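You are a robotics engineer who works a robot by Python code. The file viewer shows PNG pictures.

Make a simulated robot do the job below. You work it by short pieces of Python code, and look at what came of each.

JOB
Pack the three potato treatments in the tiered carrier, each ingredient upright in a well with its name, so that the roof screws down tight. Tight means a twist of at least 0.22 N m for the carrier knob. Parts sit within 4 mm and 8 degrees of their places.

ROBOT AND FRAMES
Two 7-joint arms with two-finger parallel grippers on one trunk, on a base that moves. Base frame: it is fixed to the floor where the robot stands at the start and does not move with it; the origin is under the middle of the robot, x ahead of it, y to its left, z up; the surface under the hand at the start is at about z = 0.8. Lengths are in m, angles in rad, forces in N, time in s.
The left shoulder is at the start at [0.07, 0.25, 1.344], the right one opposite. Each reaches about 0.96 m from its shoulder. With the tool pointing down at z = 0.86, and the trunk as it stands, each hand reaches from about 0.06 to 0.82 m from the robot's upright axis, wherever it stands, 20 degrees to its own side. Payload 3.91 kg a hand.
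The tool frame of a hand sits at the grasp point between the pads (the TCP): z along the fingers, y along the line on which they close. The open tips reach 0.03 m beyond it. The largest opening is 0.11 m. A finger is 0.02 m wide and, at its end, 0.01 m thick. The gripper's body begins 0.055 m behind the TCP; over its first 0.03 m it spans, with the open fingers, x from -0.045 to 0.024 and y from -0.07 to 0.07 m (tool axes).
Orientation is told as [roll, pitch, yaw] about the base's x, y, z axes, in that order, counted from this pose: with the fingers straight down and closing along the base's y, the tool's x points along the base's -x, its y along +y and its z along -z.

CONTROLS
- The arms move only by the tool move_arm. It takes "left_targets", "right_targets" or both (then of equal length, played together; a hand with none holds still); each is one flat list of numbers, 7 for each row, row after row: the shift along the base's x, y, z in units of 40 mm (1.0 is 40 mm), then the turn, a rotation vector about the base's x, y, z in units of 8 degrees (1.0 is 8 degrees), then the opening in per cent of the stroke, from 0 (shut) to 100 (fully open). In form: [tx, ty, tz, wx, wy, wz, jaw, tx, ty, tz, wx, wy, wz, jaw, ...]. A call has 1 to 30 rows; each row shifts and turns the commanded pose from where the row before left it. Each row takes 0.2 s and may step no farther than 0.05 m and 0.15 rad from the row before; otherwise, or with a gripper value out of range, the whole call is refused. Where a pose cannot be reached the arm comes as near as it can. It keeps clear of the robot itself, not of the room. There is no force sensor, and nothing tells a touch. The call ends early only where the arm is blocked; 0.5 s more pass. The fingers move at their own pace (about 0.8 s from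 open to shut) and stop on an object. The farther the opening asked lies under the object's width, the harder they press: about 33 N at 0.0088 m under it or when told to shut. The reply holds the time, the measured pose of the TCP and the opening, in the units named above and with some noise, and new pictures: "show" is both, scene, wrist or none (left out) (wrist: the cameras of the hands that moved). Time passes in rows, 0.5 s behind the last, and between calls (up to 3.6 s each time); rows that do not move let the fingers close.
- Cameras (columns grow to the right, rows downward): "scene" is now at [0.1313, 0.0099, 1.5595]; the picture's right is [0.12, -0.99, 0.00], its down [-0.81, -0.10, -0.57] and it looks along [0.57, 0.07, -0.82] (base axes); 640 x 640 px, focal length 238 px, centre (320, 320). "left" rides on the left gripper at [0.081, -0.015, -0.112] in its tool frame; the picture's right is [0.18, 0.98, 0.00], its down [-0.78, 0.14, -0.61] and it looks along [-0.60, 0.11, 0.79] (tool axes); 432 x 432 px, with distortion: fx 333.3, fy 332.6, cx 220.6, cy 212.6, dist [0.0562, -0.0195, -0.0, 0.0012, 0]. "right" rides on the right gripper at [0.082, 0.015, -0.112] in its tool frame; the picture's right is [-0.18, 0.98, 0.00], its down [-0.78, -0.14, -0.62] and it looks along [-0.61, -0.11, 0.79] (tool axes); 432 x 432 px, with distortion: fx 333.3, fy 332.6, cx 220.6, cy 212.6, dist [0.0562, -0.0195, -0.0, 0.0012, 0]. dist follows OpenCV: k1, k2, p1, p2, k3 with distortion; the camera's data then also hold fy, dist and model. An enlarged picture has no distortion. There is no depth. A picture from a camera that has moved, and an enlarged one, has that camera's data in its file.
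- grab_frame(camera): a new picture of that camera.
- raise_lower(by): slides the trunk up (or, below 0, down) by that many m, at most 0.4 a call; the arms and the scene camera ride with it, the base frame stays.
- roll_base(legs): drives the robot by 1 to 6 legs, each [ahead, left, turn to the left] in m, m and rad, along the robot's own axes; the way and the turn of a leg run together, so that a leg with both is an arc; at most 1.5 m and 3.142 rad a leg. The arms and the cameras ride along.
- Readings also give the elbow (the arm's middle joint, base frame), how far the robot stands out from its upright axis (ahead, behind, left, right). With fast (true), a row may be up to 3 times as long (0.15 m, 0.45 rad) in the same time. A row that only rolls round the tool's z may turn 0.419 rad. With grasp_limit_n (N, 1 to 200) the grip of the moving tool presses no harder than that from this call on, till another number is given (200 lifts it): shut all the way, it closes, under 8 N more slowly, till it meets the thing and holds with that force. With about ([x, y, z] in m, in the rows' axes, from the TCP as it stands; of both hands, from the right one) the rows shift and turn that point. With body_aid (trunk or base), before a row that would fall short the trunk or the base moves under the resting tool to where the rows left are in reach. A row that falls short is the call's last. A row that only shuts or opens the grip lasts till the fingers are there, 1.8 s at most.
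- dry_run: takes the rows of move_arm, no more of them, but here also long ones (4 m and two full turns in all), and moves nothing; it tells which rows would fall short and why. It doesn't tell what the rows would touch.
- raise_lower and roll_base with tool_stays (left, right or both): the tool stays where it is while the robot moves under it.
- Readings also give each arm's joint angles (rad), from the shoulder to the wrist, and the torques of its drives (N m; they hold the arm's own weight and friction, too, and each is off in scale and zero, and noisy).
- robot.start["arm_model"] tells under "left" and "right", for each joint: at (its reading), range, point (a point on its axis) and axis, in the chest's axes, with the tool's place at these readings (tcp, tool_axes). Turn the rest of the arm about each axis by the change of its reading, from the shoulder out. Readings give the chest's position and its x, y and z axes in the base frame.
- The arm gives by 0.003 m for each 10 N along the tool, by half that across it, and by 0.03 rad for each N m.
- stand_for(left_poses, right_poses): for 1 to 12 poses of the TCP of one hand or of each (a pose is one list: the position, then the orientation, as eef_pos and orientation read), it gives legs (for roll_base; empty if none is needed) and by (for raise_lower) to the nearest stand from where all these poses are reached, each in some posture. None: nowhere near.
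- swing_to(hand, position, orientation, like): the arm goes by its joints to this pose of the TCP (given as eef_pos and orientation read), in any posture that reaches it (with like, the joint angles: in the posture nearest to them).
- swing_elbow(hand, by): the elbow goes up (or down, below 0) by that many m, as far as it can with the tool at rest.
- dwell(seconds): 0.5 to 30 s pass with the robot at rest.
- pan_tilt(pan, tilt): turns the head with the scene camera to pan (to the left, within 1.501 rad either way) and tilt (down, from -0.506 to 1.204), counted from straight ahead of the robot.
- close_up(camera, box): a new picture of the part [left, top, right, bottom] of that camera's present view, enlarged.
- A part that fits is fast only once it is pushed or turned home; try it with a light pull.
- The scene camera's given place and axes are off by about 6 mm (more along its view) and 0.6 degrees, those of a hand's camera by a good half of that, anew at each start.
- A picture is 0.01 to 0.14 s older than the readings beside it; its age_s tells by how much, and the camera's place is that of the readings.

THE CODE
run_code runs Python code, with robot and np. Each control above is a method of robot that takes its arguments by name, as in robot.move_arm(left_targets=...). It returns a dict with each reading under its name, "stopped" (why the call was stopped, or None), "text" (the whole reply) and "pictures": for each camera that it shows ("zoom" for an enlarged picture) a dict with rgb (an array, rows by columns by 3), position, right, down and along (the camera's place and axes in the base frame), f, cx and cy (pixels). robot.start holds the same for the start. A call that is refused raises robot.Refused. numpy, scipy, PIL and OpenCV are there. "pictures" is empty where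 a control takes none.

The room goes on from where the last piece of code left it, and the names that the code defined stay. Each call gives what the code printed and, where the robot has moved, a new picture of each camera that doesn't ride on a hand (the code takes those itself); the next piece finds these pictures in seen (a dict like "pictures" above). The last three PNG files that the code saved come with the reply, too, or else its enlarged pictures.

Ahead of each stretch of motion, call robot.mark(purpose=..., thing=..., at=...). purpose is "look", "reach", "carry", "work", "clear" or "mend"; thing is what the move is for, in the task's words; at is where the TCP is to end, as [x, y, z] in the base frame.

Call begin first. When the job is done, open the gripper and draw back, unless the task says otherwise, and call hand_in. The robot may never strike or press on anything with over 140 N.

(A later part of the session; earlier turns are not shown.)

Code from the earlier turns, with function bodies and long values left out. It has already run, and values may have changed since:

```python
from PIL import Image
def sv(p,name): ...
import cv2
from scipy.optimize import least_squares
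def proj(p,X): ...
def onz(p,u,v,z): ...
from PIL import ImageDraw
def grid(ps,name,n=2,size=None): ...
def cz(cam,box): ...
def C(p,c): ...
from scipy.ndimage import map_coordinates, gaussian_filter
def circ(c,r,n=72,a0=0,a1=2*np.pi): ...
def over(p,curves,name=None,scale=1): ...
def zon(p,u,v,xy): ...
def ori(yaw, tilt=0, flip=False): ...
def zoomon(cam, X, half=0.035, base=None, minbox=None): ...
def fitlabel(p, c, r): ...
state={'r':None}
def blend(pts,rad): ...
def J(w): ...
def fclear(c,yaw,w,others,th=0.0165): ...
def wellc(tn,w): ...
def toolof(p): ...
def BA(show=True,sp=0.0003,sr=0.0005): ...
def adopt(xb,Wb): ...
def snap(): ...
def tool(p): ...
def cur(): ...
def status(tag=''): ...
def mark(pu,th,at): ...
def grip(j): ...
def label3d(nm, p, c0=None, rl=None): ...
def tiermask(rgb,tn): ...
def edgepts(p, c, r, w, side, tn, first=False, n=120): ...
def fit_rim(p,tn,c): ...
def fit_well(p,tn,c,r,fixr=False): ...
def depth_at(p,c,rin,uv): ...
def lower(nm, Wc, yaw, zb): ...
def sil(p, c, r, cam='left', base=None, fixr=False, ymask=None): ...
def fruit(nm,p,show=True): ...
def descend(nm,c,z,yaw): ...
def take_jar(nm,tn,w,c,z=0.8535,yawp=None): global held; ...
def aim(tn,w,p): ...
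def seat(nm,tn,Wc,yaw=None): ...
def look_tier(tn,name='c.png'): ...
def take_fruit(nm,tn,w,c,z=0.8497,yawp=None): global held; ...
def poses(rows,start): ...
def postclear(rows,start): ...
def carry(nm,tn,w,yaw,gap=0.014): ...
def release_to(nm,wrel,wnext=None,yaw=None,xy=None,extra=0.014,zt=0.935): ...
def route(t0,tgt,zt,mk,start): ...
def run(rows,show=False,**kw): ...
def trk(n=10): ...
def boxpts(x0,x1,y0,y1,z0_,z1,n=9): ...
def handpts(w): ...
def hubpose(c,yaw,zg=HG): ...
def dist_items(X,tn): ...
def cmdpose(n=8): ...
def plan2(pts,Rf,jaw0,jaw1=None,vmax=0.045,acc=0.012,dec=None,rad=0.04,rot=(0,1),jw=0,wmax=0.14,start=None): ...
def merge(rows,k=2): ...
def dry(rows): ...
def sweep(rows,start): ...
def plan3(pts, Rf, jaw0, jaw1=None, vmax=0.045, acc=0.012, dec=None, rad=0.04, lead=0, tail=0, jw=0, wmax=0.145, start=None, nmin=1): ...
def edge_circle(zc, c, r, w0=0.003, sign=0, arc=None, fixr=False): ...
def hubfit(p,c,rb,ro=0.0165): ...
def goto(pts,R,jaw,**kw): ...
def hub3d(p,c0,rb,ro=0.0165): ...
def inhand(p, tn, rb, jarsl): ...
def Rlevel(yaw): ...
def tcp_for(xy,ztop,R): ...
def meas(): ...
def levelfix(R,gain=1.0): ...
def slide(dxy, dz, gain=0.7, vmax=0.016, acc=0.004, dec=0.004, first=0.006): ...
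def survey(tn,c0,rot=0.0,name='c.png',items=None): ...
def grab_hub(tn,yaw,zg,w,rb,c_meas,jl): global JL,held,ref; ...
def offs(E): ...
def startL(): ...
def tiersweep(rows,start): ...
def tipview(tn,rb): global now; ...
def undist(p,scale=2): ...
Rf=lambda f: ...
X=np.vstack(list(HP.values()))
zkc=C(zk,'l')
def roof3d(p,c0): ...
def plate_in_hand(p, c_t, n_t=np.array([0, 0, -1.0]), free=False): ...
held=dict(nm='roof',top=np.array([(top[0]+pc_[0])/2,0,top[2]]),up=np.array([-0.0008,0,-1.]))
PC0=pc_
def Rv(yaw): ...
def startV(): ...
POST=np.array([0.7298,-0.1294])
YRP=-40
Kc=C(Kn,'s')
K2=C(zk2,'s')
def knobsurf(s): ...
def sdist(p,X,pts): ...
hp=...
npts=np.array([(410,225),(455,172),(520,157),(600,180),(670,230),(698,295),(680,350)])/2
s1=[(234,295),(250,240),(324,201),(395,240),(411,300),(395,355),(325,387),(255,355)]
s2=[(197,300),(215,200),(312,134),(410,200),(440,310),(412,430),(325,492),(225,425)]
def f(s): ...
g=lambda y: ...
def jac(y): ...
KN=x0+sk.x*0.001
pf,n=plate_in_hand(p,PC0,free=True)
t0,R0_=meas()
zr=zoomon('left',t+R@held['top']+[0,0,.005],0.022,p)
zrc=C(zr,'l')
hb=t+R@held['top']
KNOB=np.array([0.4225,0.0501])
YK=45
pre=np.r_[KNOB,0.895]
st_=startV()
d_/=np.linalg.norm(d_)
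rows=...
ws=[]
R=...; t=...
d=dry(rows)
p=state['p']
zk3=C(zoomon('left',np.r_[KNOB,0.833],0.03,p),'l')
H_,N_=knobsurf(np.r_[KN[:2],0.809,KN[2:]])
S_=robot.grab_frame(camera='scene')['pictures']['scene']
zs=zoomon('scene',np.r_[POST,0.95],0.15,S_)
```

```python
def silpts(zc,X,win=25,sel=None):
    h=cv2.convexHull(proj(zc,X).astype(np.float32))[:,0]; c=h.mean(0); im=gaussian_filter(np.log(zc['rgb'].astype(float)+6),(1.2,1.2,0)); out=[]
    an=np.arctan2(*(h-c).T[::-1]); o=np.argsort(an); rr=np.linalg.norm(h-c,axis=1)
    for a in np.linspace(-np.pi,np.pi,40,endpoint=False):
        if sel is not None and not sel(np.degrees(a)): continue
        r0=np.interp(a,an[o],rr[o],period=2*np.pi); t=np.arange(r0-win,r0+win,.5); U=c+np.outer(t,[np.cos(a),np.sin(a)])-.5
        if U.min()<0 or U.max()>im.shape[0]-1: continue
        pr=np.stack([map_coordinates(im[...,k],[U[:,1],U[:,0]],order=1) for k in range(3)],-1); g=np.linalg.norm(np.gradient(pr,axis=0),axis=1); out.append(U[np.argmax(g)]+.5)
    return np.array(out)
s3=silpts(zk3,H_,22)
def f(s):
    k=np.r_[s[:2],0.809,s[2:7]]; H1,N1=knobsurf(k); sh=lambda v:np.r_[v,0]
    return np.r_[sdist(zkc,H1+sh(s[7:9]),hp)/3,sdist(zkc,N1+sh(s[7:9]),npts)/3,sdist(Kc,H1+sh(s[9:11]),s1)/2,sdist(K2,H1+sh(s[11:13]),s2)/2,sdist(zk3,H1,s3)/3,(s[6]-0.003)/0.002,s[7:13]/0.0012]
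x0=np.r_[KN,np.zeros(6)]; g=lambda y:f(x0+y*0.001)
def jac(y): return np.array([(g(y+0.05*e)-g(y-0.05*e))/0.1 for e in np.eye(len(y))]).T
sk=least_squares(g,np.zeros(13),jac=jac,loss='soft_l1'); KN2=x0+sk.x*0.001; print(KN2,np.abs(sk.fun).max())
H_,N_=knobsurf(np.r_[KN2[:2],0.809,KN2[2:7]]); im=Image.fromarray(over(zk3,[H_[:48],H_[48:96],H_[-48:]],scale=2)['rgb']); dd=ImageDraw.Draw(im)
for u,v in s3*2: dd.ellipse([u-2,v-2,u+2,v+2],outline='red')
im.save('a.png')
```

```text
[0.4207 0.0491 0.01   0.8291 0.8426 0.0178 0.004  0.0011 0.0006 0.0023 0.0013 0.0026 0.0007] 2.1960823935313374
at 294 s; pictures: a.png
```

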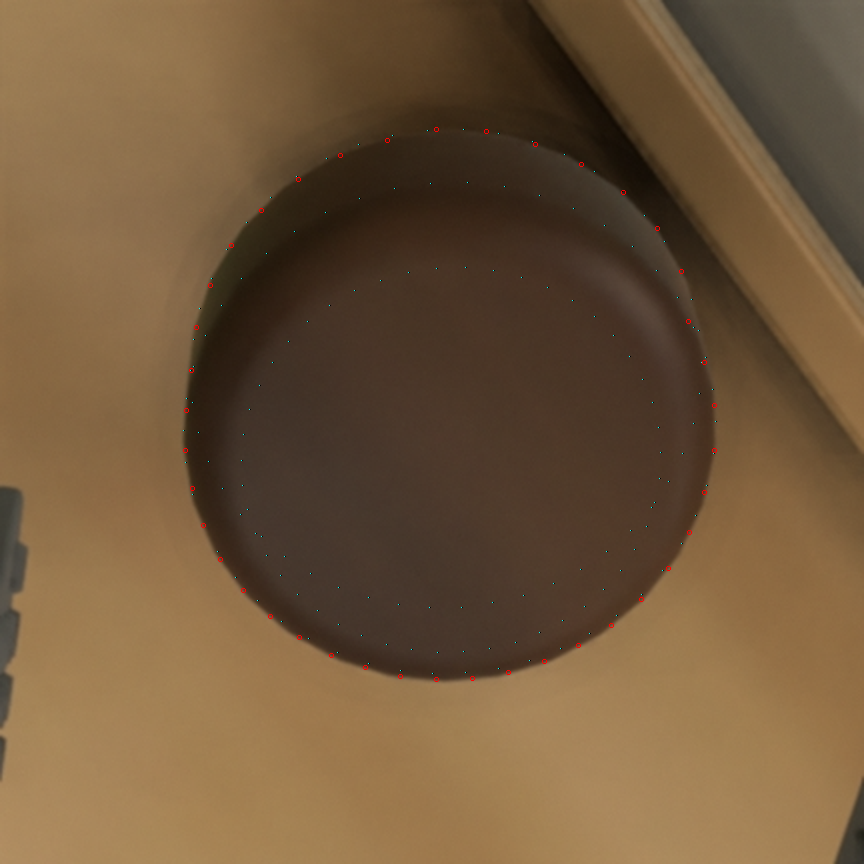

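```python
KM=np.array([0.010,0.020,0.0336,0.0178,0.004]) # neck radius, neck height, total height, head radius, fillet
def knob_in_hand(p,b0,fitz=False):
    # b0: guess of the knob's underside centre in the tool frame; the knob's axis is taken as upright
    t,R=tool(p); B=t+R@b0; zc=C(zoomon('left',B+[0,0,0.026],0.028,p),'l')
    mk=lambda B:knobsurf([B[0],B[1],B[2],KM[0],B[2]+KM[1],B[2]+KM[2],KM[3],KM[4]])
    for win in (16,7):
        pts=silpts(zc,mk(B)[0],win,sel=lambda a:35<abs(a)<145)
        n=3 if fitz else 2; g=lambda y:sdist(zc,mk(B+0.001*np.r_[y,[0]*(3-n)])[0],pts)
        s=least_squares(g,np.zeros(n),jac=lambda y:np.array([(g(y+0.05*e)-g(y-0.05*e))/0.1 for e in np.eye(n)]).T,loss='cauchy',f_scale=1.0); B=B+0.001*np.r_[s.x,[0]*(3-n)]
    H1,N1=mk(B); return R.T@(B-t),B,float(np.median(np.abs(s.fun))),over(zc,[H1[:48],H1[48:96],N1[:48]])
t0,R0_=tool(p); dxy=(np.array([0.4207,0.0491])-t0[:2])*0.85; st_=startV()
tgt=np.r_[st_[0][:2]+dxy+[0.0002,0.0003],0.8495]
run(plan3([np.r_[tgt[:2],0.88],tgt],lambda f:ori(YK),J(0.05),vmax=0.013,acc=0.007,dec=0.005,rad=0.005,start=st_)); status(tgt); trk(1); p=state['p']
zb=meas()[0][2]-0.8092; b,B,e,im=knob_in_hand(p,np.array([0,0,zb])); print(b,B,e); print(knob_in_hand(p,b,True)[:3]); grid([p,im],'a.png')
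```

```text
[0.4207 0.0493 0.8495] t 295.3 cam-pos [0.4202 0.0503 0.8507] read [0.4218, 0.0497, 0.8495] ori [0.004 0.003 0.791] w 0.05 q [0.525, 0.768, -1.34, 2.115, 0.682, -1.491, 2.384]
295.3 cam-cmd [ 0.4 -0.3  1.9] read-cmd [ 2.  -0.9  0.7] rot [1.1 1.5 6.3]
[-0.0012 -0.0001  0.0417] [0.4209 0.0512 0.809 ] 1.0148432298030543
(array([-0.0007, -0.0003,  0.0407]), array([0.4207, 0.0506, 0.8099]), 0.36926977616548273)
at 295 s; pictures: scene, a.png
```

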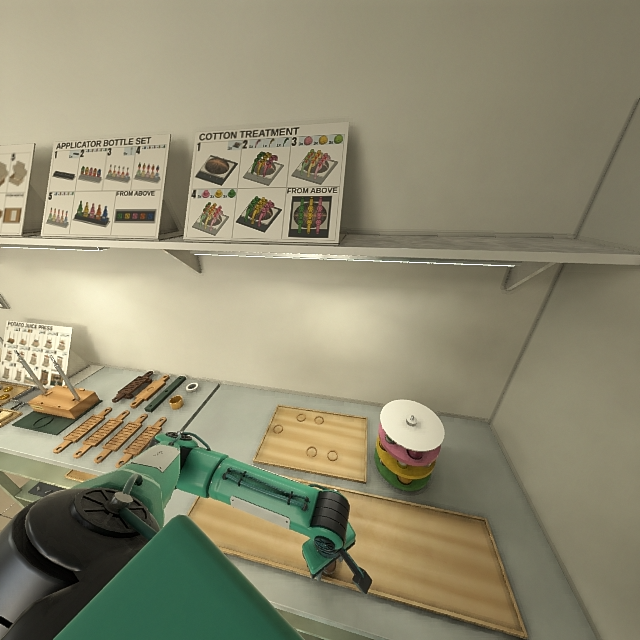

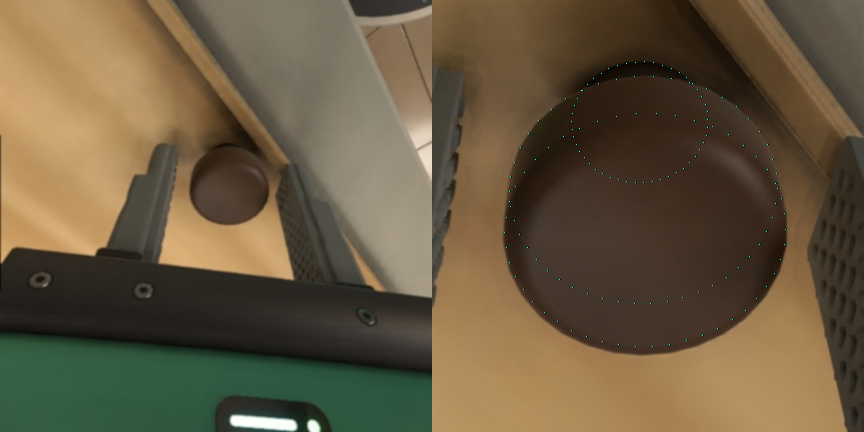

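```python
run(np.vstack([[0.00057/0.04,0.00057/0.04,0,0,0,0,J(0.05)]])); run(grip(0),grasp_limit_n=15); status(); p=state['p']
b,B,e,im=knob_in_hand(p,np.array([0,0,0.041]),True); print(b,B,e); b2=knob_in_hand(p,np.array([0,0,0.0412]))[0]; print(b2)
assert state['r']['left_gripper_width']>0.033
u=meas()[1].T@[0,0,1.]; print('up',u)
held=dict(nm='knob',top=np.array([(b[0]+b2[0])/2,0,0.041]),up=np.array([u[0],0,-1.]))
ZTIP=1.033; YS=96; RK=Rv(YS); st_=startV(); d_=POST-KNOB; d_/=np.linalg.norm(d_)
a=tcp_for(POST,ZTIP+0.007,RK); hi=a[2]+0.018
r1=plan3([np.r_[st_[0][:2],0.94],np.r_[a[:2]-0.17*d_,hi],np.r_[a[:2],hi],a],lambda f:Rv(YK+(YS-YK)*f),0,vmax=0.045,acc=0.009,dec=0.006,rad=[0.05,0.06,0.015],lead=3,tail=3,start=st_)
ws=[]
for t,R in poses(r1,st_)[2::3]:
    P=np.vstack([t+X@R.T,t+R@held['top']]); rr=np.hypot(*(P[:,:2]-POST).T); ws.append(np.hypot(np.maximum(rr-0.10,0),np.maximum(P[:,2]-1.006,0)).min())
d=dry(r1); print(len(r1),np.round(ws,3),d); assert 'every' in d and min(ws)>0.025
mark('carry','carrier knob',tcp_for(POST,ZTIP-0.002,RK)); run(r1); status(a); trk(1); p=state['p']; print(state['r']['text'])
print(knob_in_hand(p,held['top'],True)[:3])
S_=robot.grab_frame(camera='scene')['pictures']['scene']; zs=zoomon('scene',np.r_[POST,1.04],0.06,S_,minbox=40); sv(zs,'b.png')
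t,R=tool(p); zl=zoomon('left',np.r_[POST,1.035],0.035,p); grid([p,zl],'a.png')
```

```text
t 297.1 cam-pos [0.4205 0.0501 0.8507] read [0.4221, 0.0495, 0.8496] ori [0.004 0.001 0.79 ] w 0.0345 q [0.525, 0.768, -1.34, 2.115, 0.682, -1.494, 2.382]
[ 0.0001 -0.      0.0406] [0.4203 0.0501 0.8101] 0.34628208997244325
[-0.0003  0.0001  0.0412]
up [ 0.0012  0.0051 -1.    ]
18 [0.174 0.174 0.174 0.17  0.156 0.133 0.115 0.103 0.077 0.063 0.06  0.052 0.052 0.052 0.052 0.047 0.038 0.034] every row is in reach
[ 0.7298 -0.1294  1.081 ] t 301.0 cam-pos [ 0.7285 -0.1293  1.08  ] read [0.7304, -0.1268, 1.079] ori [ 0.003 -0.003  1.676] w 0.0345 q [1.168, 0.288, -1.084, 1.292, 1.089, -1.789, 2.829]
301.0 cam-cmd [-0.4 -1.2 -0.3] read-cmd [ 1.5  1.3 -1.3] rot [7.1 1.7 1.9]
time: 301.0
left_eef_pos: [0.7304, -0.1268, 1.079]
left_orientation: [0.003, -0.001, 1.676]
left_gripper_width: 0.0345
left_joint angles: [1.168, 0.288, -1.084, 1.292, 1.089, -1.789, 2.829]
left_joint torques: [27.0, -0.31, 5.24, 4.65, 0.08, 0.09, -0.07]
left_elbow: [0.5632, 0.1959, 1.1992]
right_eef_pos: [0.2572, -0.3548, 0.9301]
right_orientation: [-0.001, -0.088, -0.298]
right_gripper_width: 0.1099
right_joint angles: [-0.374, 0.211, -0.028, 2.426, 0.187, -1.944, 0.188]
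right_joint torques: [0.6, 2.81, 0.27, 6.79, -0.01, -0.09, 0.0]
right_elbow: [-0.0975, -0.3115, 0.9705]
left joints allow a turn about the tool's z of: [5.76, -0.175]
trunk travel left (down, up): [-0.779, 0.161]
robot x, y, heading: [0.0462, -0.0085, -0.3]
stands out: [0.755, 0.29, 0.433, 0.396]
chest position: [0.054, -0.0091, 1.3456]
chest axes: [[0.956, -0.2934, -0.0029], [0.2934, 0.956, 0.0003], [0.0027, -0.0011, 1.0]]
head pan, tilt: [0.548, 0.45]
(array([-0.0001,  0.    ,  0.0409]), array([ 0.7283, -0.1291,  1.039 ]), 0.32891980218786576)
at 301 s; pictures: scene, b.png, a.png
```

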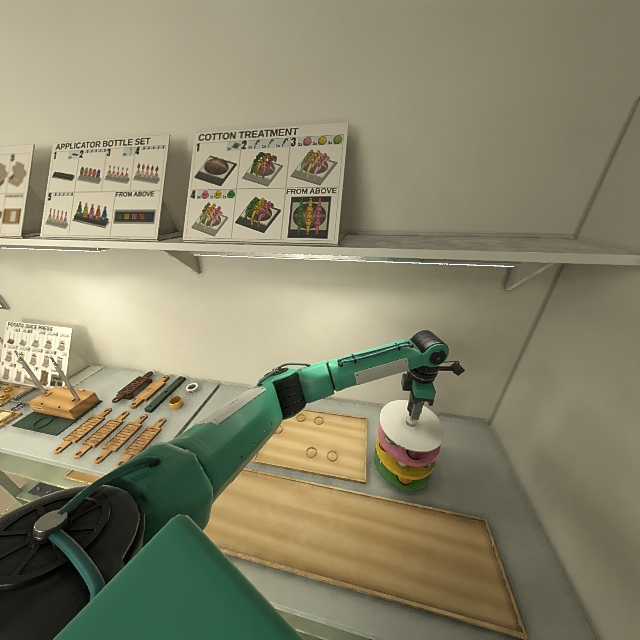

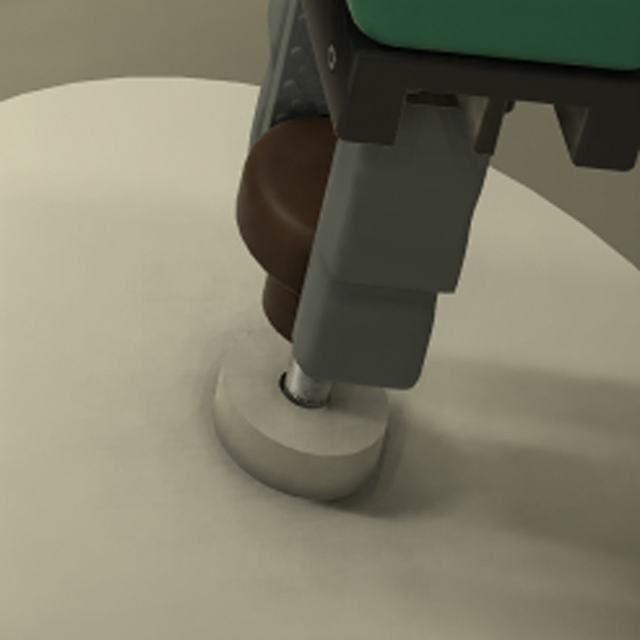

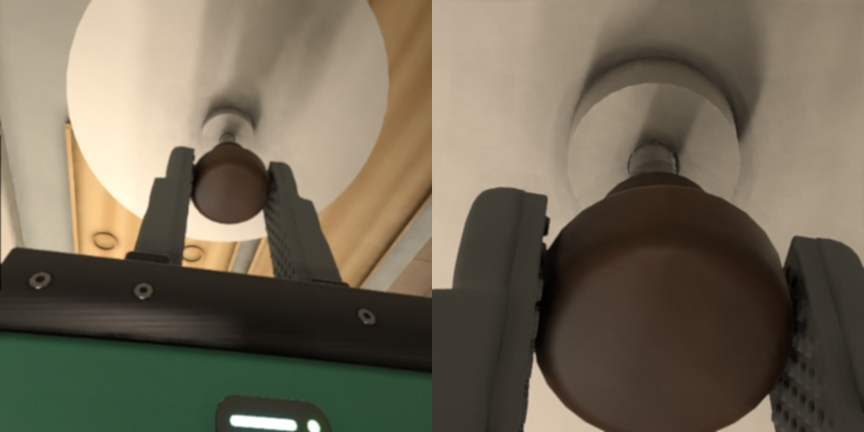

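```python
def roof_rel(p,show=True):
    t,R=tool(p); c_t=R.T@(np.r_[POST,1.006]-t); n_t=R.T@np.array([0,0,1.])
    pc_,n=plate_in_hand(p,c_t,n_t); pc_,n=plate_in_hand(p,pc_,n_t); cw=t+R@pc_
    if show: print('roof centre',cw,'from TCP',((cw-t)*1000).round(1),n)
    return cw,t,R
cw,t,R=roof_rel(p); kb=t+R@held['top']; print('knob underside',kb,'roof - knob',((cw-kb)*1000).round(2))
zlc=C(zl,'l'); cb_,r_,e,n=edge_circle(zlc,cw+[0,0,.012],0.015,0.0015,0,arc=lambda a:np.cos(a-np.radians(YS+180))>0.1); print('hub',cb_,r_,n,((cb_-kb)*1000).round(2))
Image.fromarray(over(zlc,[circ(cb_,0.015,50),circ(cb_,0.0045,30),circ(np.r_[kb[:2],cb_[2]],0.004,12),circ(kb,0.01,40)],scale=2)['rgb']).save('a.png')
```

```text
roof centre [ 0.7288 -0.1298  1.0063] from TCP [  0.3  -0.5 -73.7] 146
knob underside [ 0.7283 -0.1291  1.039 ] roof - knob [  0.41  -0.7  -32.7 ]
hub [ 0.7288 -0.1299  1.0183] 0.014957695057433707 39 [  0.5   -0.82 -20.7 ]
at 301 s; pictures: a.png
```

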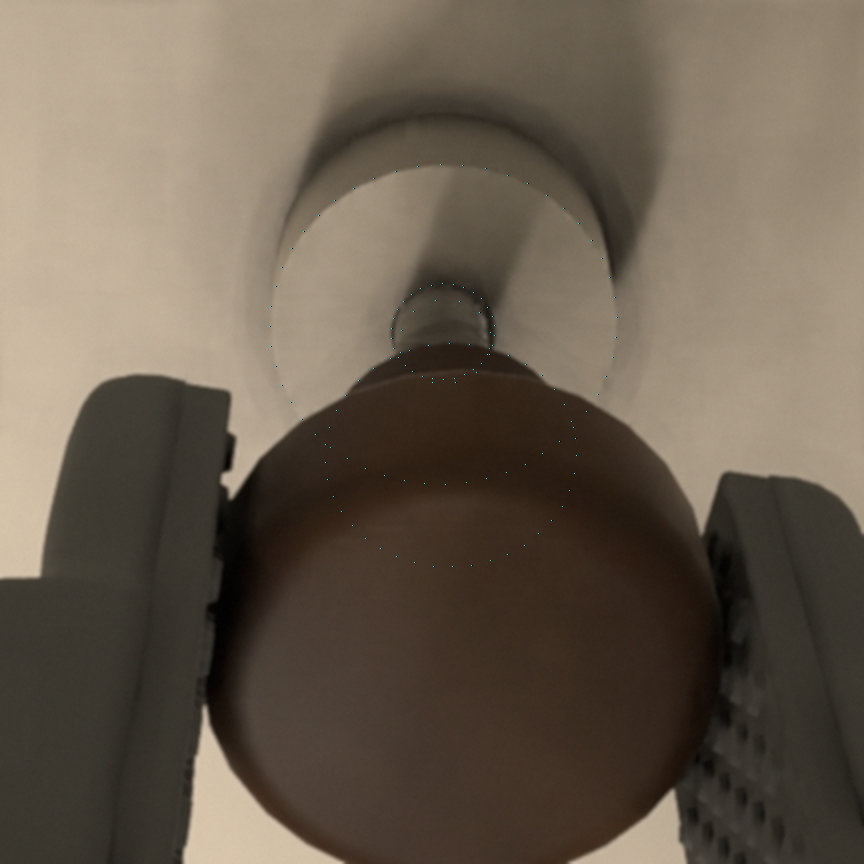

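```python
def kstate(tag=''):
    p=state['p']; cw,t,R=roof_rel(p,False); b,B,e,im=knob_in_hand(p,state.get('kb',held['top']),True); state['kb']=b; r=state['r']
    cm=startV()[0]
    print(tag,'t',r['time'],'gap knob-roof hub %.1f mm'%((B[2]-cw[2]-0.012)*1000),'axis off',((cw-B)[:2]*1000).round(1),'in hand',(b*1000).round(1),'TCP above roof %.1f'%((t[2]-cw[2])*1000),'cmd z %.4f'%cm[2],'roof',cw,'w',r['left_gripper_width'],'q7',r['left_joint angles'][6],'tau',r['left_joint torques'])
    return im
slide([0.0004,-0.0006],-0.008,gain=0.5,vmax=0.003,acc=0.002,dec=0.002,first=0.002); im=kstate(); grid([state['p'],im],'a.png')
```

```text
t 302.1 cam-pos [ 0.7303 -0.1303  1.0742] read [0.7305, -0.1309, 1.0736] ori [ 0.004 -0.005  1.677] w 0.0345 q [1.171, 0.288, -1.105, 1.283, 1.098, -1.77, 2.833]
302.1 cam-cmd [ 1.1 -1.6  1.9] read-cmd [ 1.3 -2.2  1.3] rot [9.8 4.6 2.5]
[27.3, -0.32, 5.29, 4.91, -0.02, 0.2, -0.12] tilt [ 0.0041 -0.0046  1.    ]
 t 302.1 gap knob-roof hub 14.3 mm axis off [0.4 1.5] in hand [-0.  -0.  40.9] TCP above roof 67.2 cmd z 1.0730 roof [ 0.7306 -0.1287  1.007 ] w 0.0345 q7 2.833 tau [27.3, -0.32, 5.29, 4.91, -0.02, 0.2, -0.12]
at 302 s; pictures: scene, a.png
```

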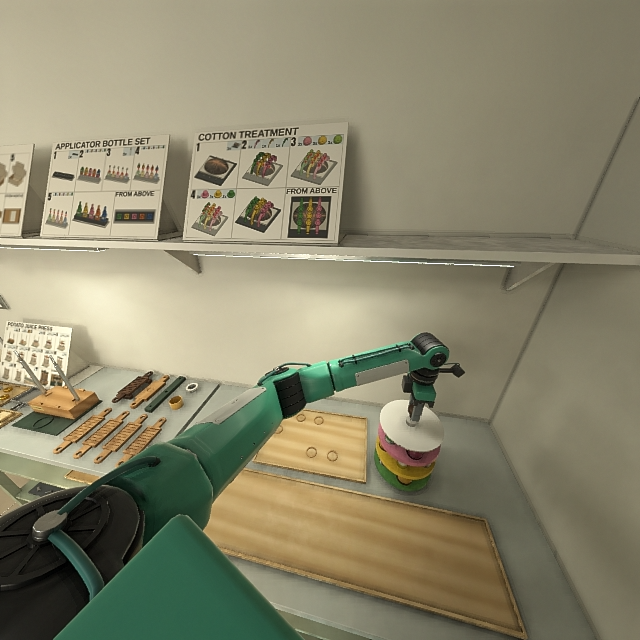

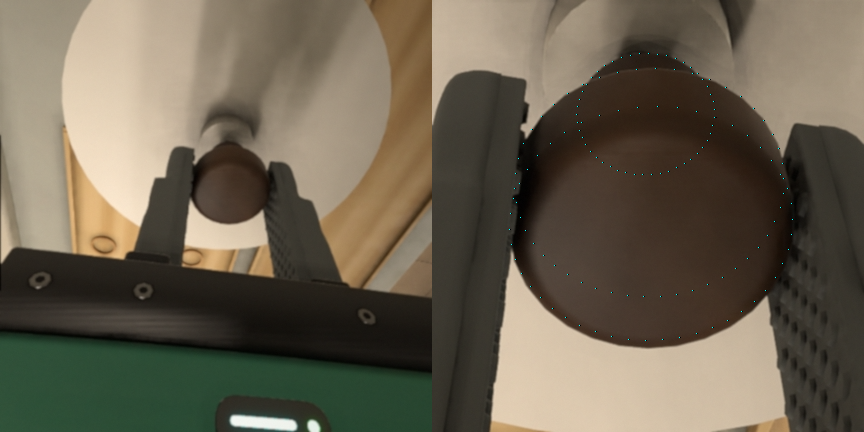

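```python
run(np.array([[0.0003,0.0012,0,0,0,0,0],[0,0,-0.0015,0,0,0,0],[0,0,-0.0015,0,0,0,0]])/np.array([.04,.04,.04,1,1,1,1])); snap(); trk(1); im=kstate(); grid([state['p'],im],'a.png')
S_=robot.grab_frame(camera='scene')['pictures']['scene']; zs=zoomon('scene',np.r_[POST,1.04],0.06,S_,minbox=40); sv(zs,'b.png')
```

```text
303.1 cam-cmd [ 1.2 -2.2  2.3] read-cmd [ 2.  -0.5  0.5] rot [9.4 4.8 2.8]
 t 303.1 gap knob-roof hub 11.5 mm axis off [-0.6  0.1] in hand [ 0.  -0.  40.9] TCP above roof 64.3 cmd z 1.0700 roof [ 0.7299 -0.1294  1.0072] w 0.0345 q7 2.827 tau [27.28, -0.71, 5.25, 4.69, 0.01, -0.07, -0.03]
at 303 s; pictures: scene, a.png, b.png
```

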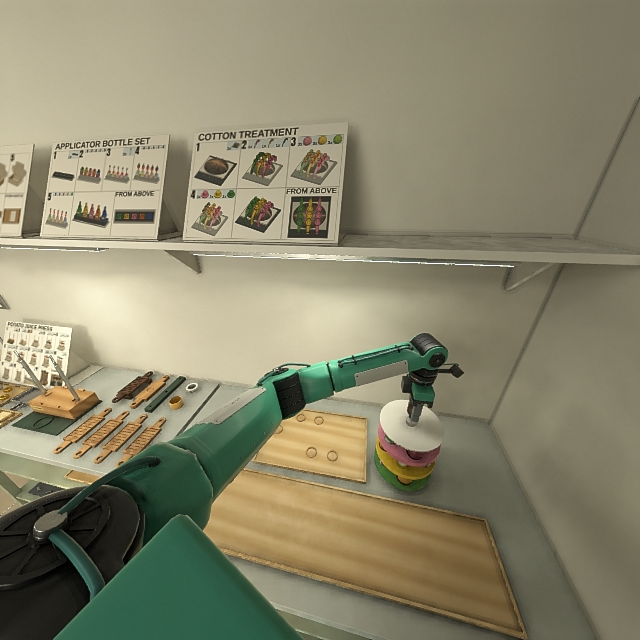

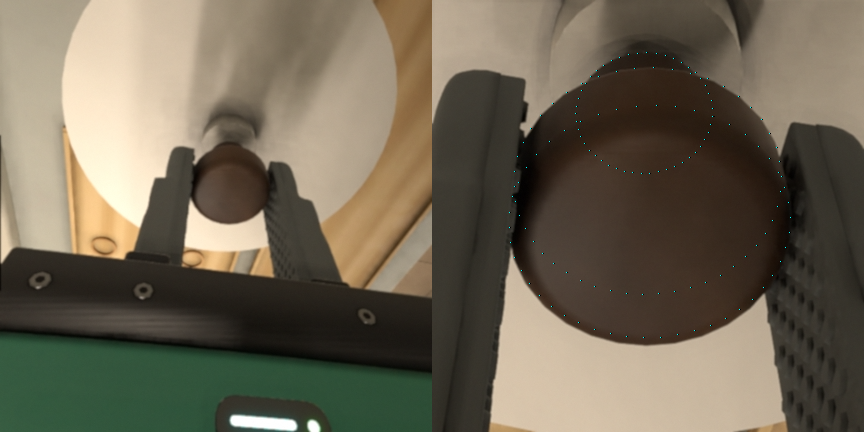

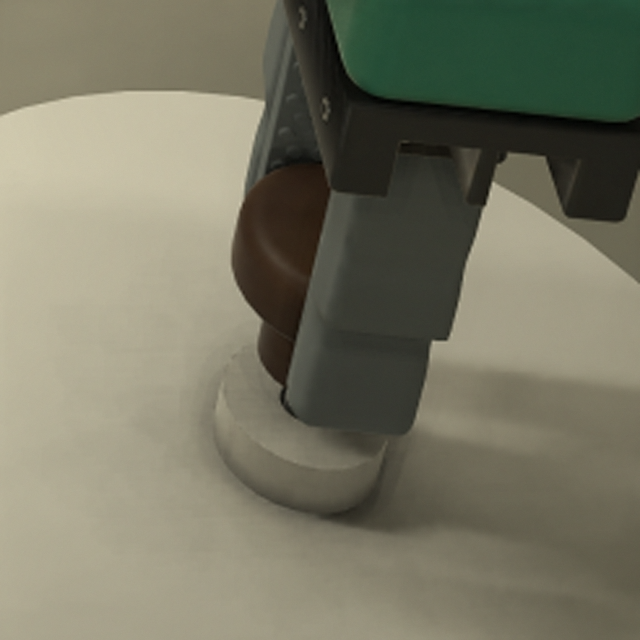

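```python
run(np.array([[-0.0003,0,-0.002,0,0,0,0],[0,0,-0.002,0,0,0,0]])/np.array([.04,.04,.04,1,1,1,1])); snap(); trk(1); im=kstate(); grid([state['p'],im],'a.png')
```

```text
304.0 cam-cmd [ 0.8 -3.7  0.9] read-cmd [ 2.2 -1.8 -0.3] rot [6.7 3.9 3. ]
 t 304.0 gap knob-roof hub 7.0 mm axis off [-0.1 -0.2] in hand [-0.2  0.  41.1] TCP above roof 60.1 cmd z 1.0660 roof [ 0.7298 -0.1311  1.0061] w 0.0345 q7 2.827 tau [26.77, 0.09, 5.04, 5.46, 0.01, 0.03, -0.03]
at 304 s; pictures: scene, a.png
```

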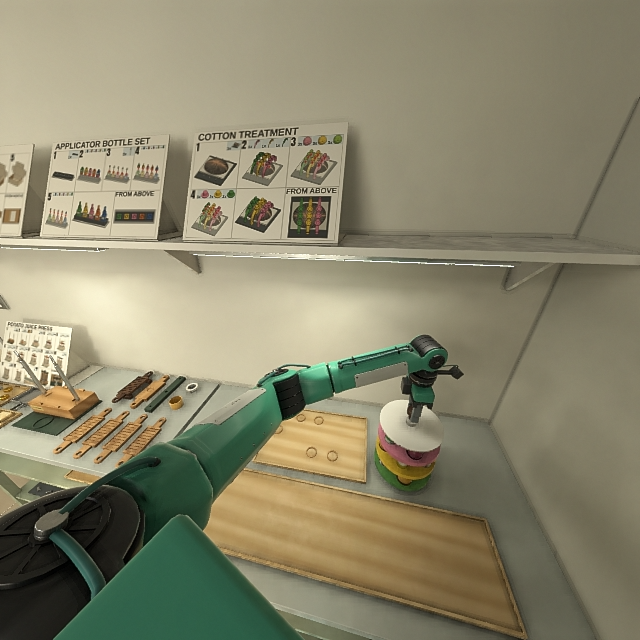

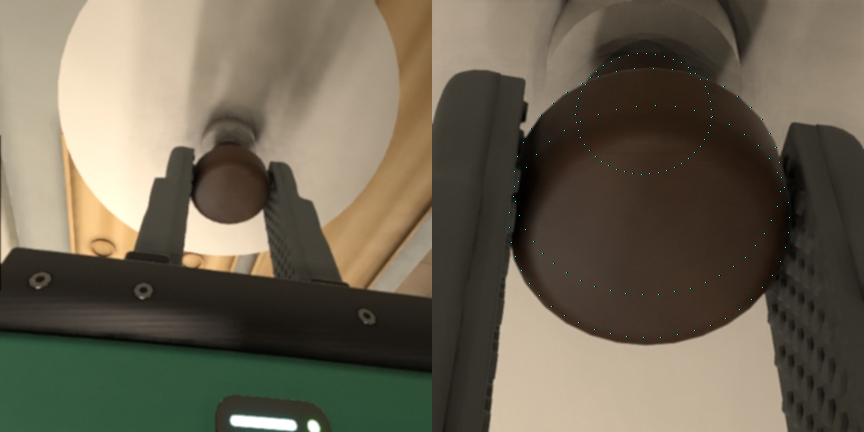

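```python
rows=np.array([[0,0,-0.0015/0.04,0,0,0,0]]*2,float)
run(rows); im=kstate('a'); trk(1)
print(type(im))
```

```text
a t 304.5 gap knob-roof hub 5.3 mm axis off [-0.5  0.6] in hand [ 0.1 -0.1 41. ] TCP above roof 58.3 cmd z 1.0630 roof [ 0.7303 -0.1291  1.0072] w 0.0347 q7 2.827 tau [24.49, -0.13, 4.57, 5.19, 0.17, -0.16, 0.02]
304.5 cam-cmd [ 1.6 -2.3  3.1] read-cmd [ 3.5 -1.9  1.4] rot [9.  4.5 2.2]
<class 'dict'>
at 305 s; pictures: scene, 865_zoom.png, 866_zoom.png, 867_zoom.png
```

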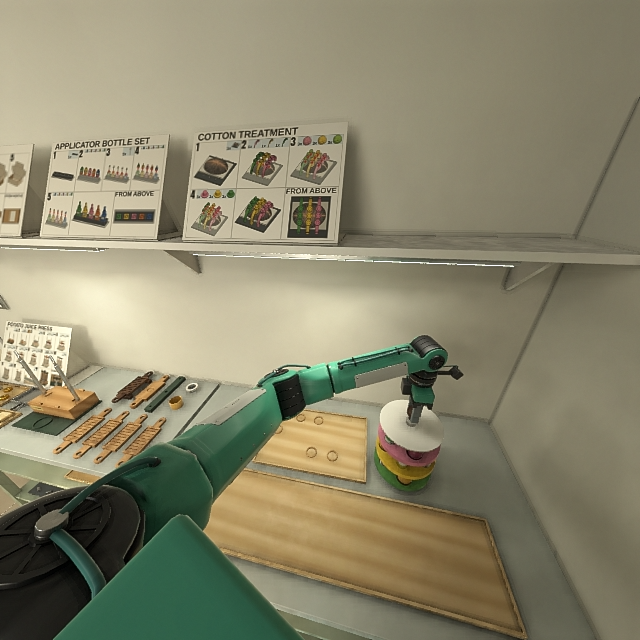

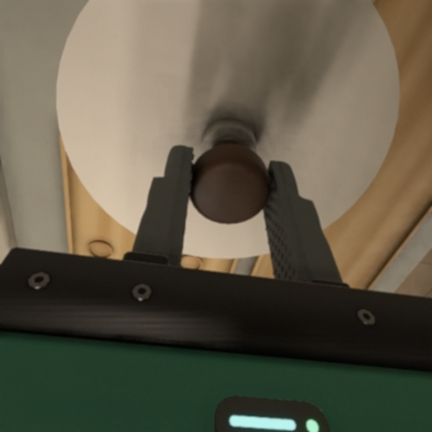

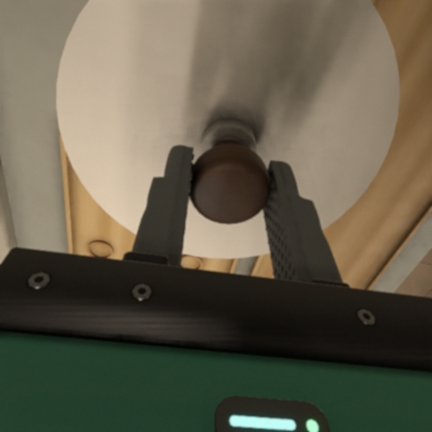

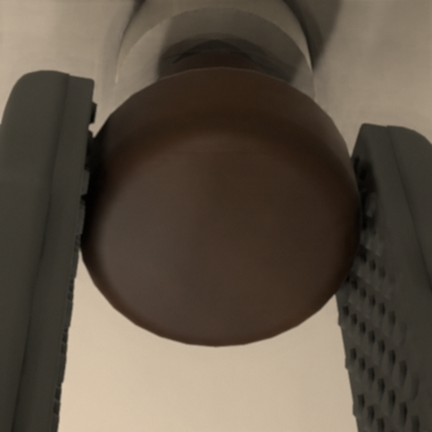

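```python
mark('work','carrier knob',[POST[0],POST[1],1.059])
def rollrows(ang,dz=0,step=0.14,jaw=0,ramp=True):
    n=int(np.ceil(abs(ang)/step)); w=np.ones(n)
    if ramp and n>=3:
        n+=1; w=np.ones(n); w[0]=0.5; w[-1]=0.5
    w/=w.sum()
    rows=np.zeros((n,7)); rows[:,2]=w*dz/0.04; rows[:,5]=w*ang/np.radians(8); rows[:,6]=jaw
    return rows
S0_=robot.grab_frame(camera='scene')['pictures']['scene']; z0_=zoomon('scene',np.r_[POST,0.95],0.15,S0_)
rows=rollrows(-1.6,-0.0005)
run(rows); im=kstate('b'); trk(1)
S_=robot.grab_frame(camera='scene')['pictures']['scene']; z1_=zoomon('scene',np.r_[POST,0.95],0.15,S_)
sv(z0_,'a.png'); sv(z1_,'b.png'); sv(state['p'],'c.png')
```

```text
b t 307.6 gap knob-roof hub 4.9 mm axis off [-0.3  0.4] in hand [ 0. -0. 41.] TCP above roof 57.9 cmd z 1.0625 roof [ 0.7298 -0.1292  1.0067] w 0.0347 q7 1.267 tau [25.19, -0.08, 4.96, 4.95, 0.71, -1.28, -0.07]
307.6 cam-cmd [ 0.8 -2.2  2.8] read-cmd [ 3.7 -2.   1.5] rot [-0.1 -8.4 -0. ]
at 308 s; pictures: scene, a.png, b.png, c.png
```

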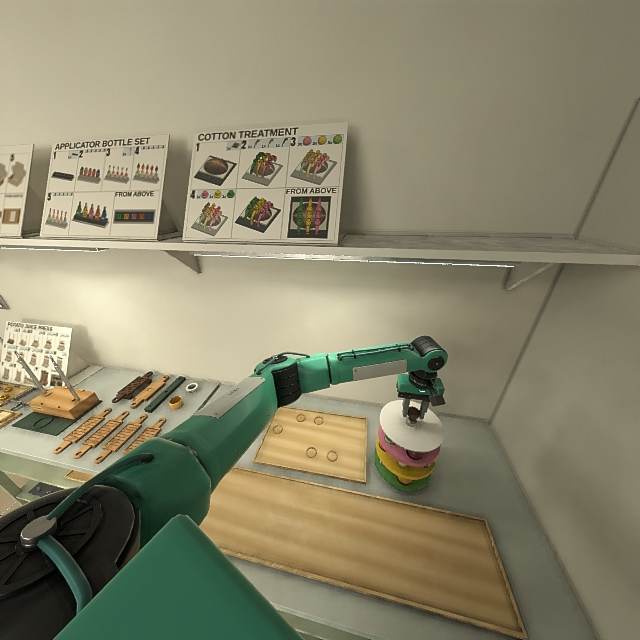

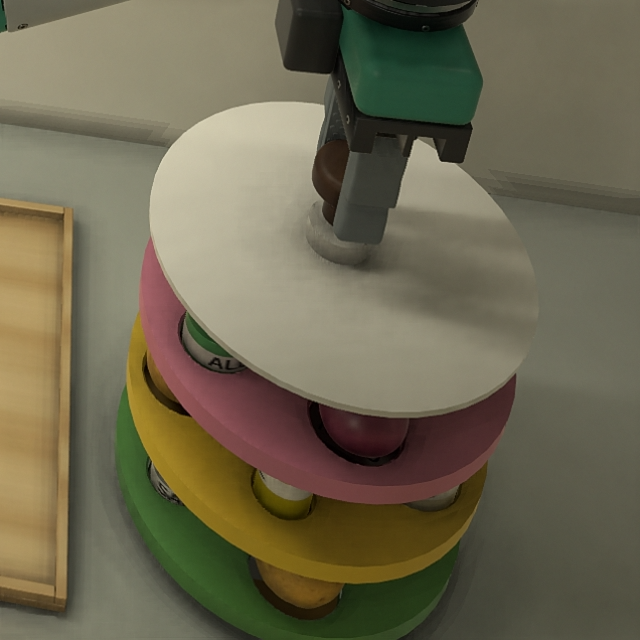

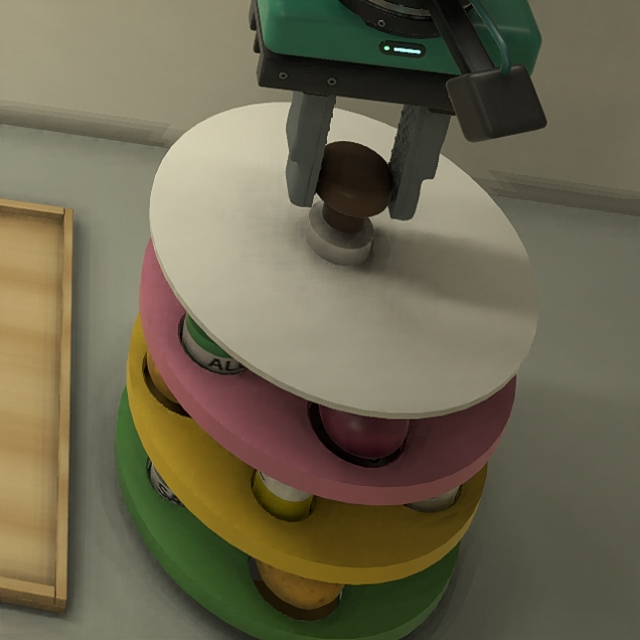

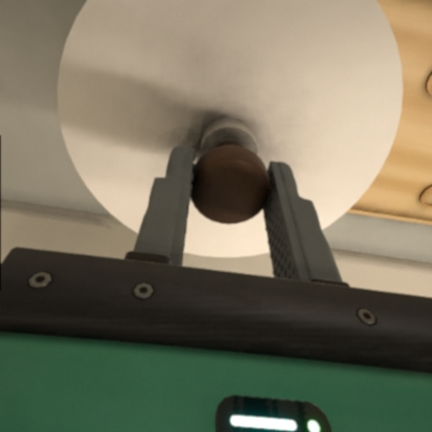

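```python
def spin(ang,dz=0,step=0.28,jaw=0,dz2=None):
    s=np.sign(ang); mid=abs(ang)-0.28; n=int(np.ceil(mid/step))
    a=np.r_[0.14,np.full(n,mid/n),0.14]*s
    rows=np.zeros((n+2,7)); rows[:,5]=a/np.radians(8); rows[:,6]=jaw
    rows[0,2]=(dz/2 if dz2 is None else dz)/0.04; rows[-1,2]=(dz/2 if dz2 is None else dz2)/0.04
    return rows
rows=spin(-4.05,-0.0013)
try:
    run(rows)
except robot.Refused as e:
    print('refused',e); run(rollrows(-4.05,-0.0013,step=0.145))
im=kstate('c'); trk(1); print(state['r']['text'])
S_=robot.grab_frame(camera='scene')['pictures']['scene']; z1_=zoomon('scene',np.r_[POST,0.95],0.15,S_)
sv(z1_,'b.png'); sv(state['p'],'c.png')
```

```text
c t 311.1 gap knob-roof hub 4.2 mm axis off [-0.6  0.5] in hand [ 0.  -0.  40.6] TCP above roof 56.8 cmd z 1.0612 roof [ 0.7299 -0.1294  1.0074] w 0.0347 q7 -2.747 tau [25.19, -0.15, 4.65, 1.96, 0.16, -0.51, -0.08]
311.1 cam-cmd [ 1.4 -2.3  3.7] read-cmd [ 2.6 -3.1  1.4] rot [3.1 7.3 1.6]
time: 311.1
left_eef_pos: [0.7318, -0.1306, 1.0619]
left_orientation: [0.005, 0.0, 2.309]
left_gripper_width: 0.0347
left_joint angles: [1.396, 0.351, -1.517, 1.278, 1.417, -1.515, -2.747]
left_joint torques: [25.19, -0.15, 4.65, 1.96, 0.16, -0.51, -0.08]
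left_elbow: [0.5845, 0.2136, 1.2737]
right_eef_pos: [0.2573, -0.3556, 0.9285]
right_orientation: [-0.001, -0.088, -0.298]
right_gripper_width: 0.1099
right_joint angles: [-0.368, 0.211, -0.026, 2.431, 0.188, -1.953, 0.19]
right_joint torques: [0.43, 3.09, 0.94, 6.87, -0.07, 0.03, 0.05]
right_elbow: [-0.0965, -0.3112, 0.968]
left joints allow a turn about the tool's z of: [0.175, -6.109]
trunk travel left (down, up): [-0.779, 0.161]
robot x, y, heading: [0.0462, -0.0084, -0.3]
stands out: [0.789, 0.29, 0.443, 0.396]
chest position: [0.0537, -0.0102, 1.343]
chest axes: [[0.956, -0.2933, -0.0025], [0.2933, 0.956, 0.0004], [0.0023, -0.0011, 1.0]]
head pan, tilt: [0.548, 0.45]
at 311 s; pictures: scene, b.png, c.png
```

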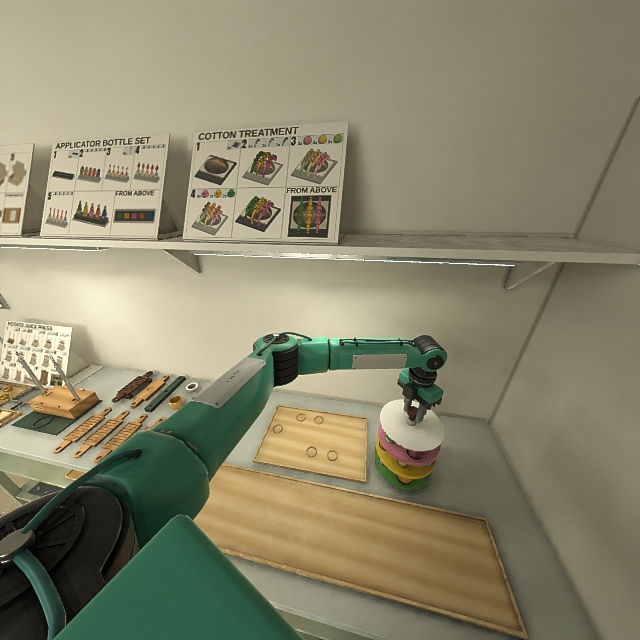

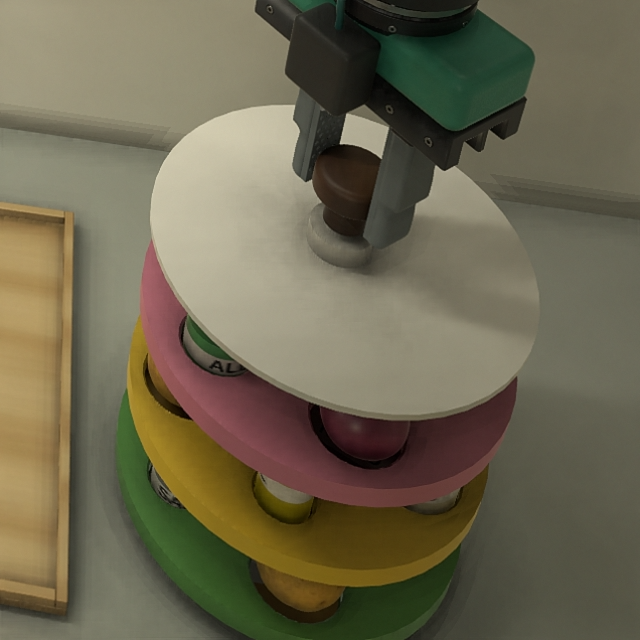

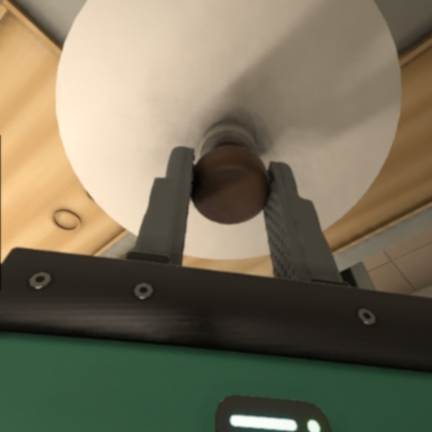

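```python
S_=robot.grab_frame(camera='scene')['pictures']['scene']
za=zoomon('scene',np.r_[POST,1.03],0.04,S_); sv(za,'a.png')
zb=cz('left',[190,105,270,185]); sv(zb,'b.png')
for i in range(3):
    snap(); kstate('rep')
```

```text
rep t 311.1 gap knob-roof hub 4.2 mm axis off [-0.6  0.5] in hand [-0.  -0.  40.7] TCP above roof 56.9 cmd z 1.0612 roof [ 0.7299 -0.1294  1.0074] w 0.0347 q7 -2.747 tau [25.19, -0.15, 4.65, 1.96, 0.16, -0.51, -0.08]
rep t 311.1 gap knob-roof hub 4.2 mm axis off [-0.5  0.4] in hand [-0.1 -0.  40.7] TCP above roof 56.9 cmd z 1.0612 roof [ 0.7299 -0.1294  1.0074] w 0.0347 q7 -2.747 tau [25.19, -0.15, 4.65, 1.96, 0.16, -0.51, -0.08]
rep t 311.1 gap knob-roof hub 4.1 mm axis off [-0.5  0.4] in hand [-0.1 -0.  40.7] TCP above roof 56.9 cmd z 1.0612 roof [ 0.7299 -0.1294  1.0074] w 0.0347 q7 -2.747 tau [25.19, -0.15, 4.65, 1.96, 0.16, -0.51, -0.08]
at 311 s; pictures: a.png, b.png
```

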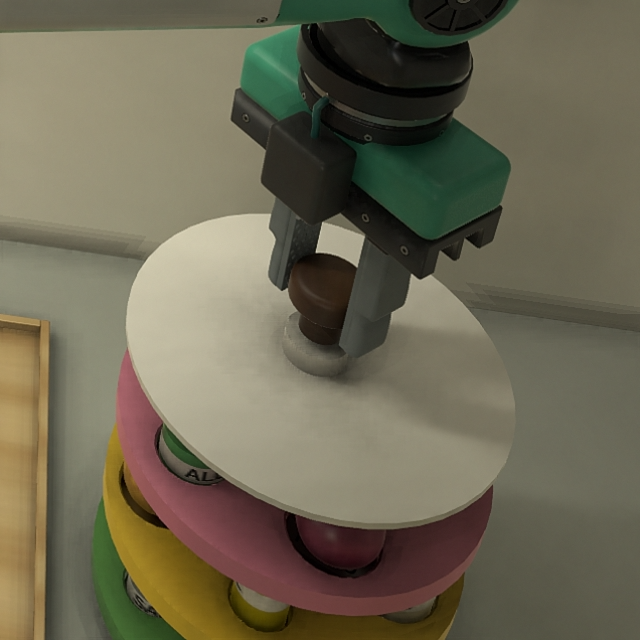

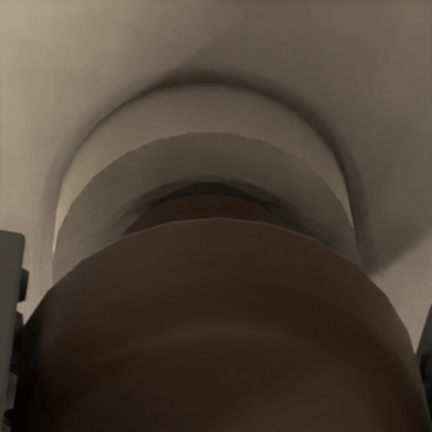

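```python
jo=J(0.05)
rows=np.vstack([grip(jo),spin(5.9,0,step=0.40,jaw=jo)])
run(rows); im=kstate('d'); trk(1); print(state['r']['text'])
sv(state['p'],'c.png'); sv(im,'a.png')
```

```text
d t 315.4 gap knob-roof hub 4.4 mm axis off [-0.7  0.5] in hand [ 0.9 -1.  39.6] TCP above roof 56.0 cmd z 1.0612 roof [ 0.7302 -0.1297  1.006 ] w 0.0505 q7 3.011 tau [26.59, 0.07, 5.15, 5.68, 0.09, -0.18, -0.06]
315.4 cam-cmd [ 0.6 -2.2  1.6] read-cmd [1.8 0.2 0.2] rot [3.1 5.6 4.2]
time: 315.4
left_eef_pos: [0.731, -0.1273, 1.0607]
left_orientation: [0.003, 0.003, 1.93]
left_gripper_width: 0.0505
left_joint angles: [1.054, 0.234, -0.92, 1.285, 0.918, -1.854, 3.011]
left_joint torques: [26.59, 0.07, 5.15, 5.68, 0.09, -0.18, -0.06]
left_elbow: [0.5454, 0.1833, 1.1603]
right_eef_pos: [0.2575, -0.3561, 0.9284]
right_orientation: [-0.001, -0.088, -0.298]
right_gripper_width: 0.1099
right_joint angles: [-0.372, 0.211, -0.028, 2.428, 0.187, -1.946, 0.19]
right_joint torques: [-0.1, 3.25, 1.39, 6.54, -0.12, -0.03, 0.03]
right_elbow: [-0.1012, -0.3129, 0.9684]
left joints allow a turn about the tool's z of: [6.109, -0.175]
trunk travel left (down, up): [-0.779, 0.161]
robot x, y, heading: [0.0462, -0.0085, -0.3]
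stands out: [0.772, 0.29, 0.413, 0.396]
chest position: [0.0541, -0.0095, 1.3436]
chest axes: [[0.956, -0.2934, -0.0028], [0.2934, 0.956, 0.0007], [0.0025, -0.0015, 1.0]]
head pan, tilt: [0.548, 0.45]
at 315 s; pictures: scene, c.png, a.png
```

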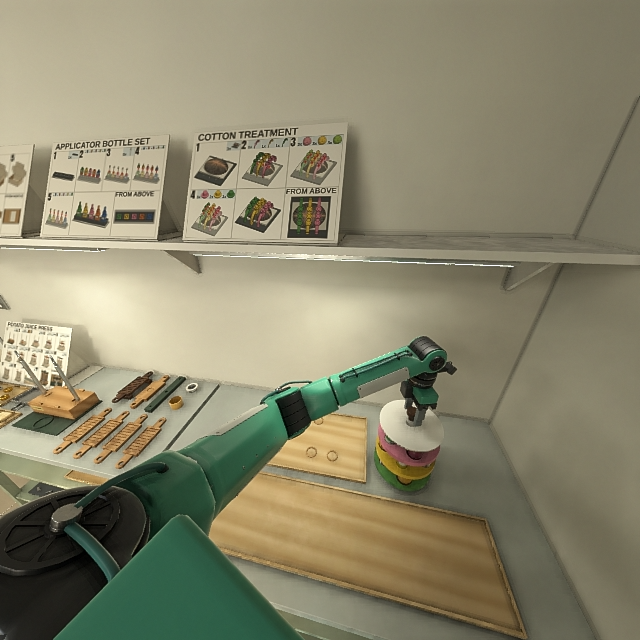

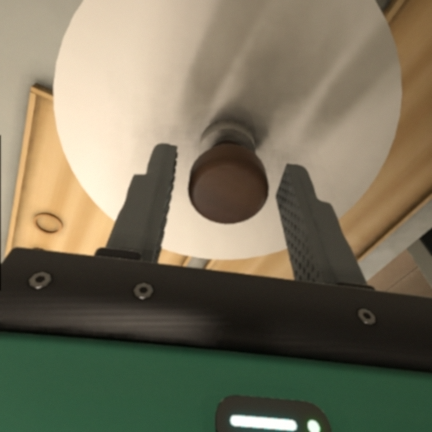

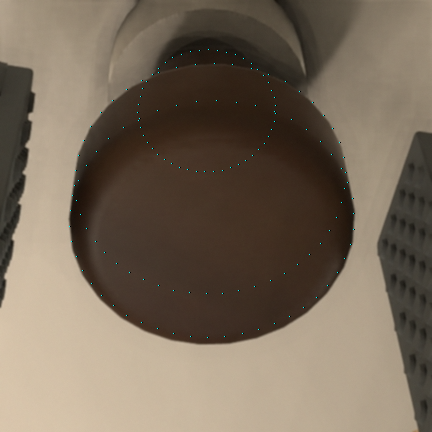

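```python
t,R=tool(state['p']); b=state['kb']; d=R@np.array([b[0],b[1],0]); print(d)
r0=np.zeros((1,7)); r0[0,:2]=d[:2]/0.04*0.8; r0[0,6]=0
rows=np.vstack([r0,grip(0),spin(-2.95,-0.0008,step=0.3,dz2=-0.0005)])
run(rows); im=kstate('e'); trk(1)
S_=robot.grab_frame(camera='scene')['pictures']['scene']; z1_=zoomon('scene',np.r_[POST,0.95],0.15,S_)
sv(z1_,'b.png'); sv(cz('left',[190,105,270,185]),'c.png')
```

```text
[ 0.0013 -0.0005 -0.    ]
e t 318.4 gap knob-roof hub 3.4 mm axis off [-0.4  0.6] in hand [-0.3 -0.1 39.7] TCP above roof 55.1 cmd z 1.0599 roof [ 0.7305 -0.1294  1.0087] w 0.0347 q7 0.157 tau [26.22, 0.76, 4.31, 2.76, -0.23, -0.23, -0.11]
318.4 cam-cmd [ 0.5 -2.1  4.5] read-cmd [ 1.5 -2.   2.5] rot [ 3.7 -0.6 -1.7]
at 318 s; pictures: scene, b.png, c.png
```

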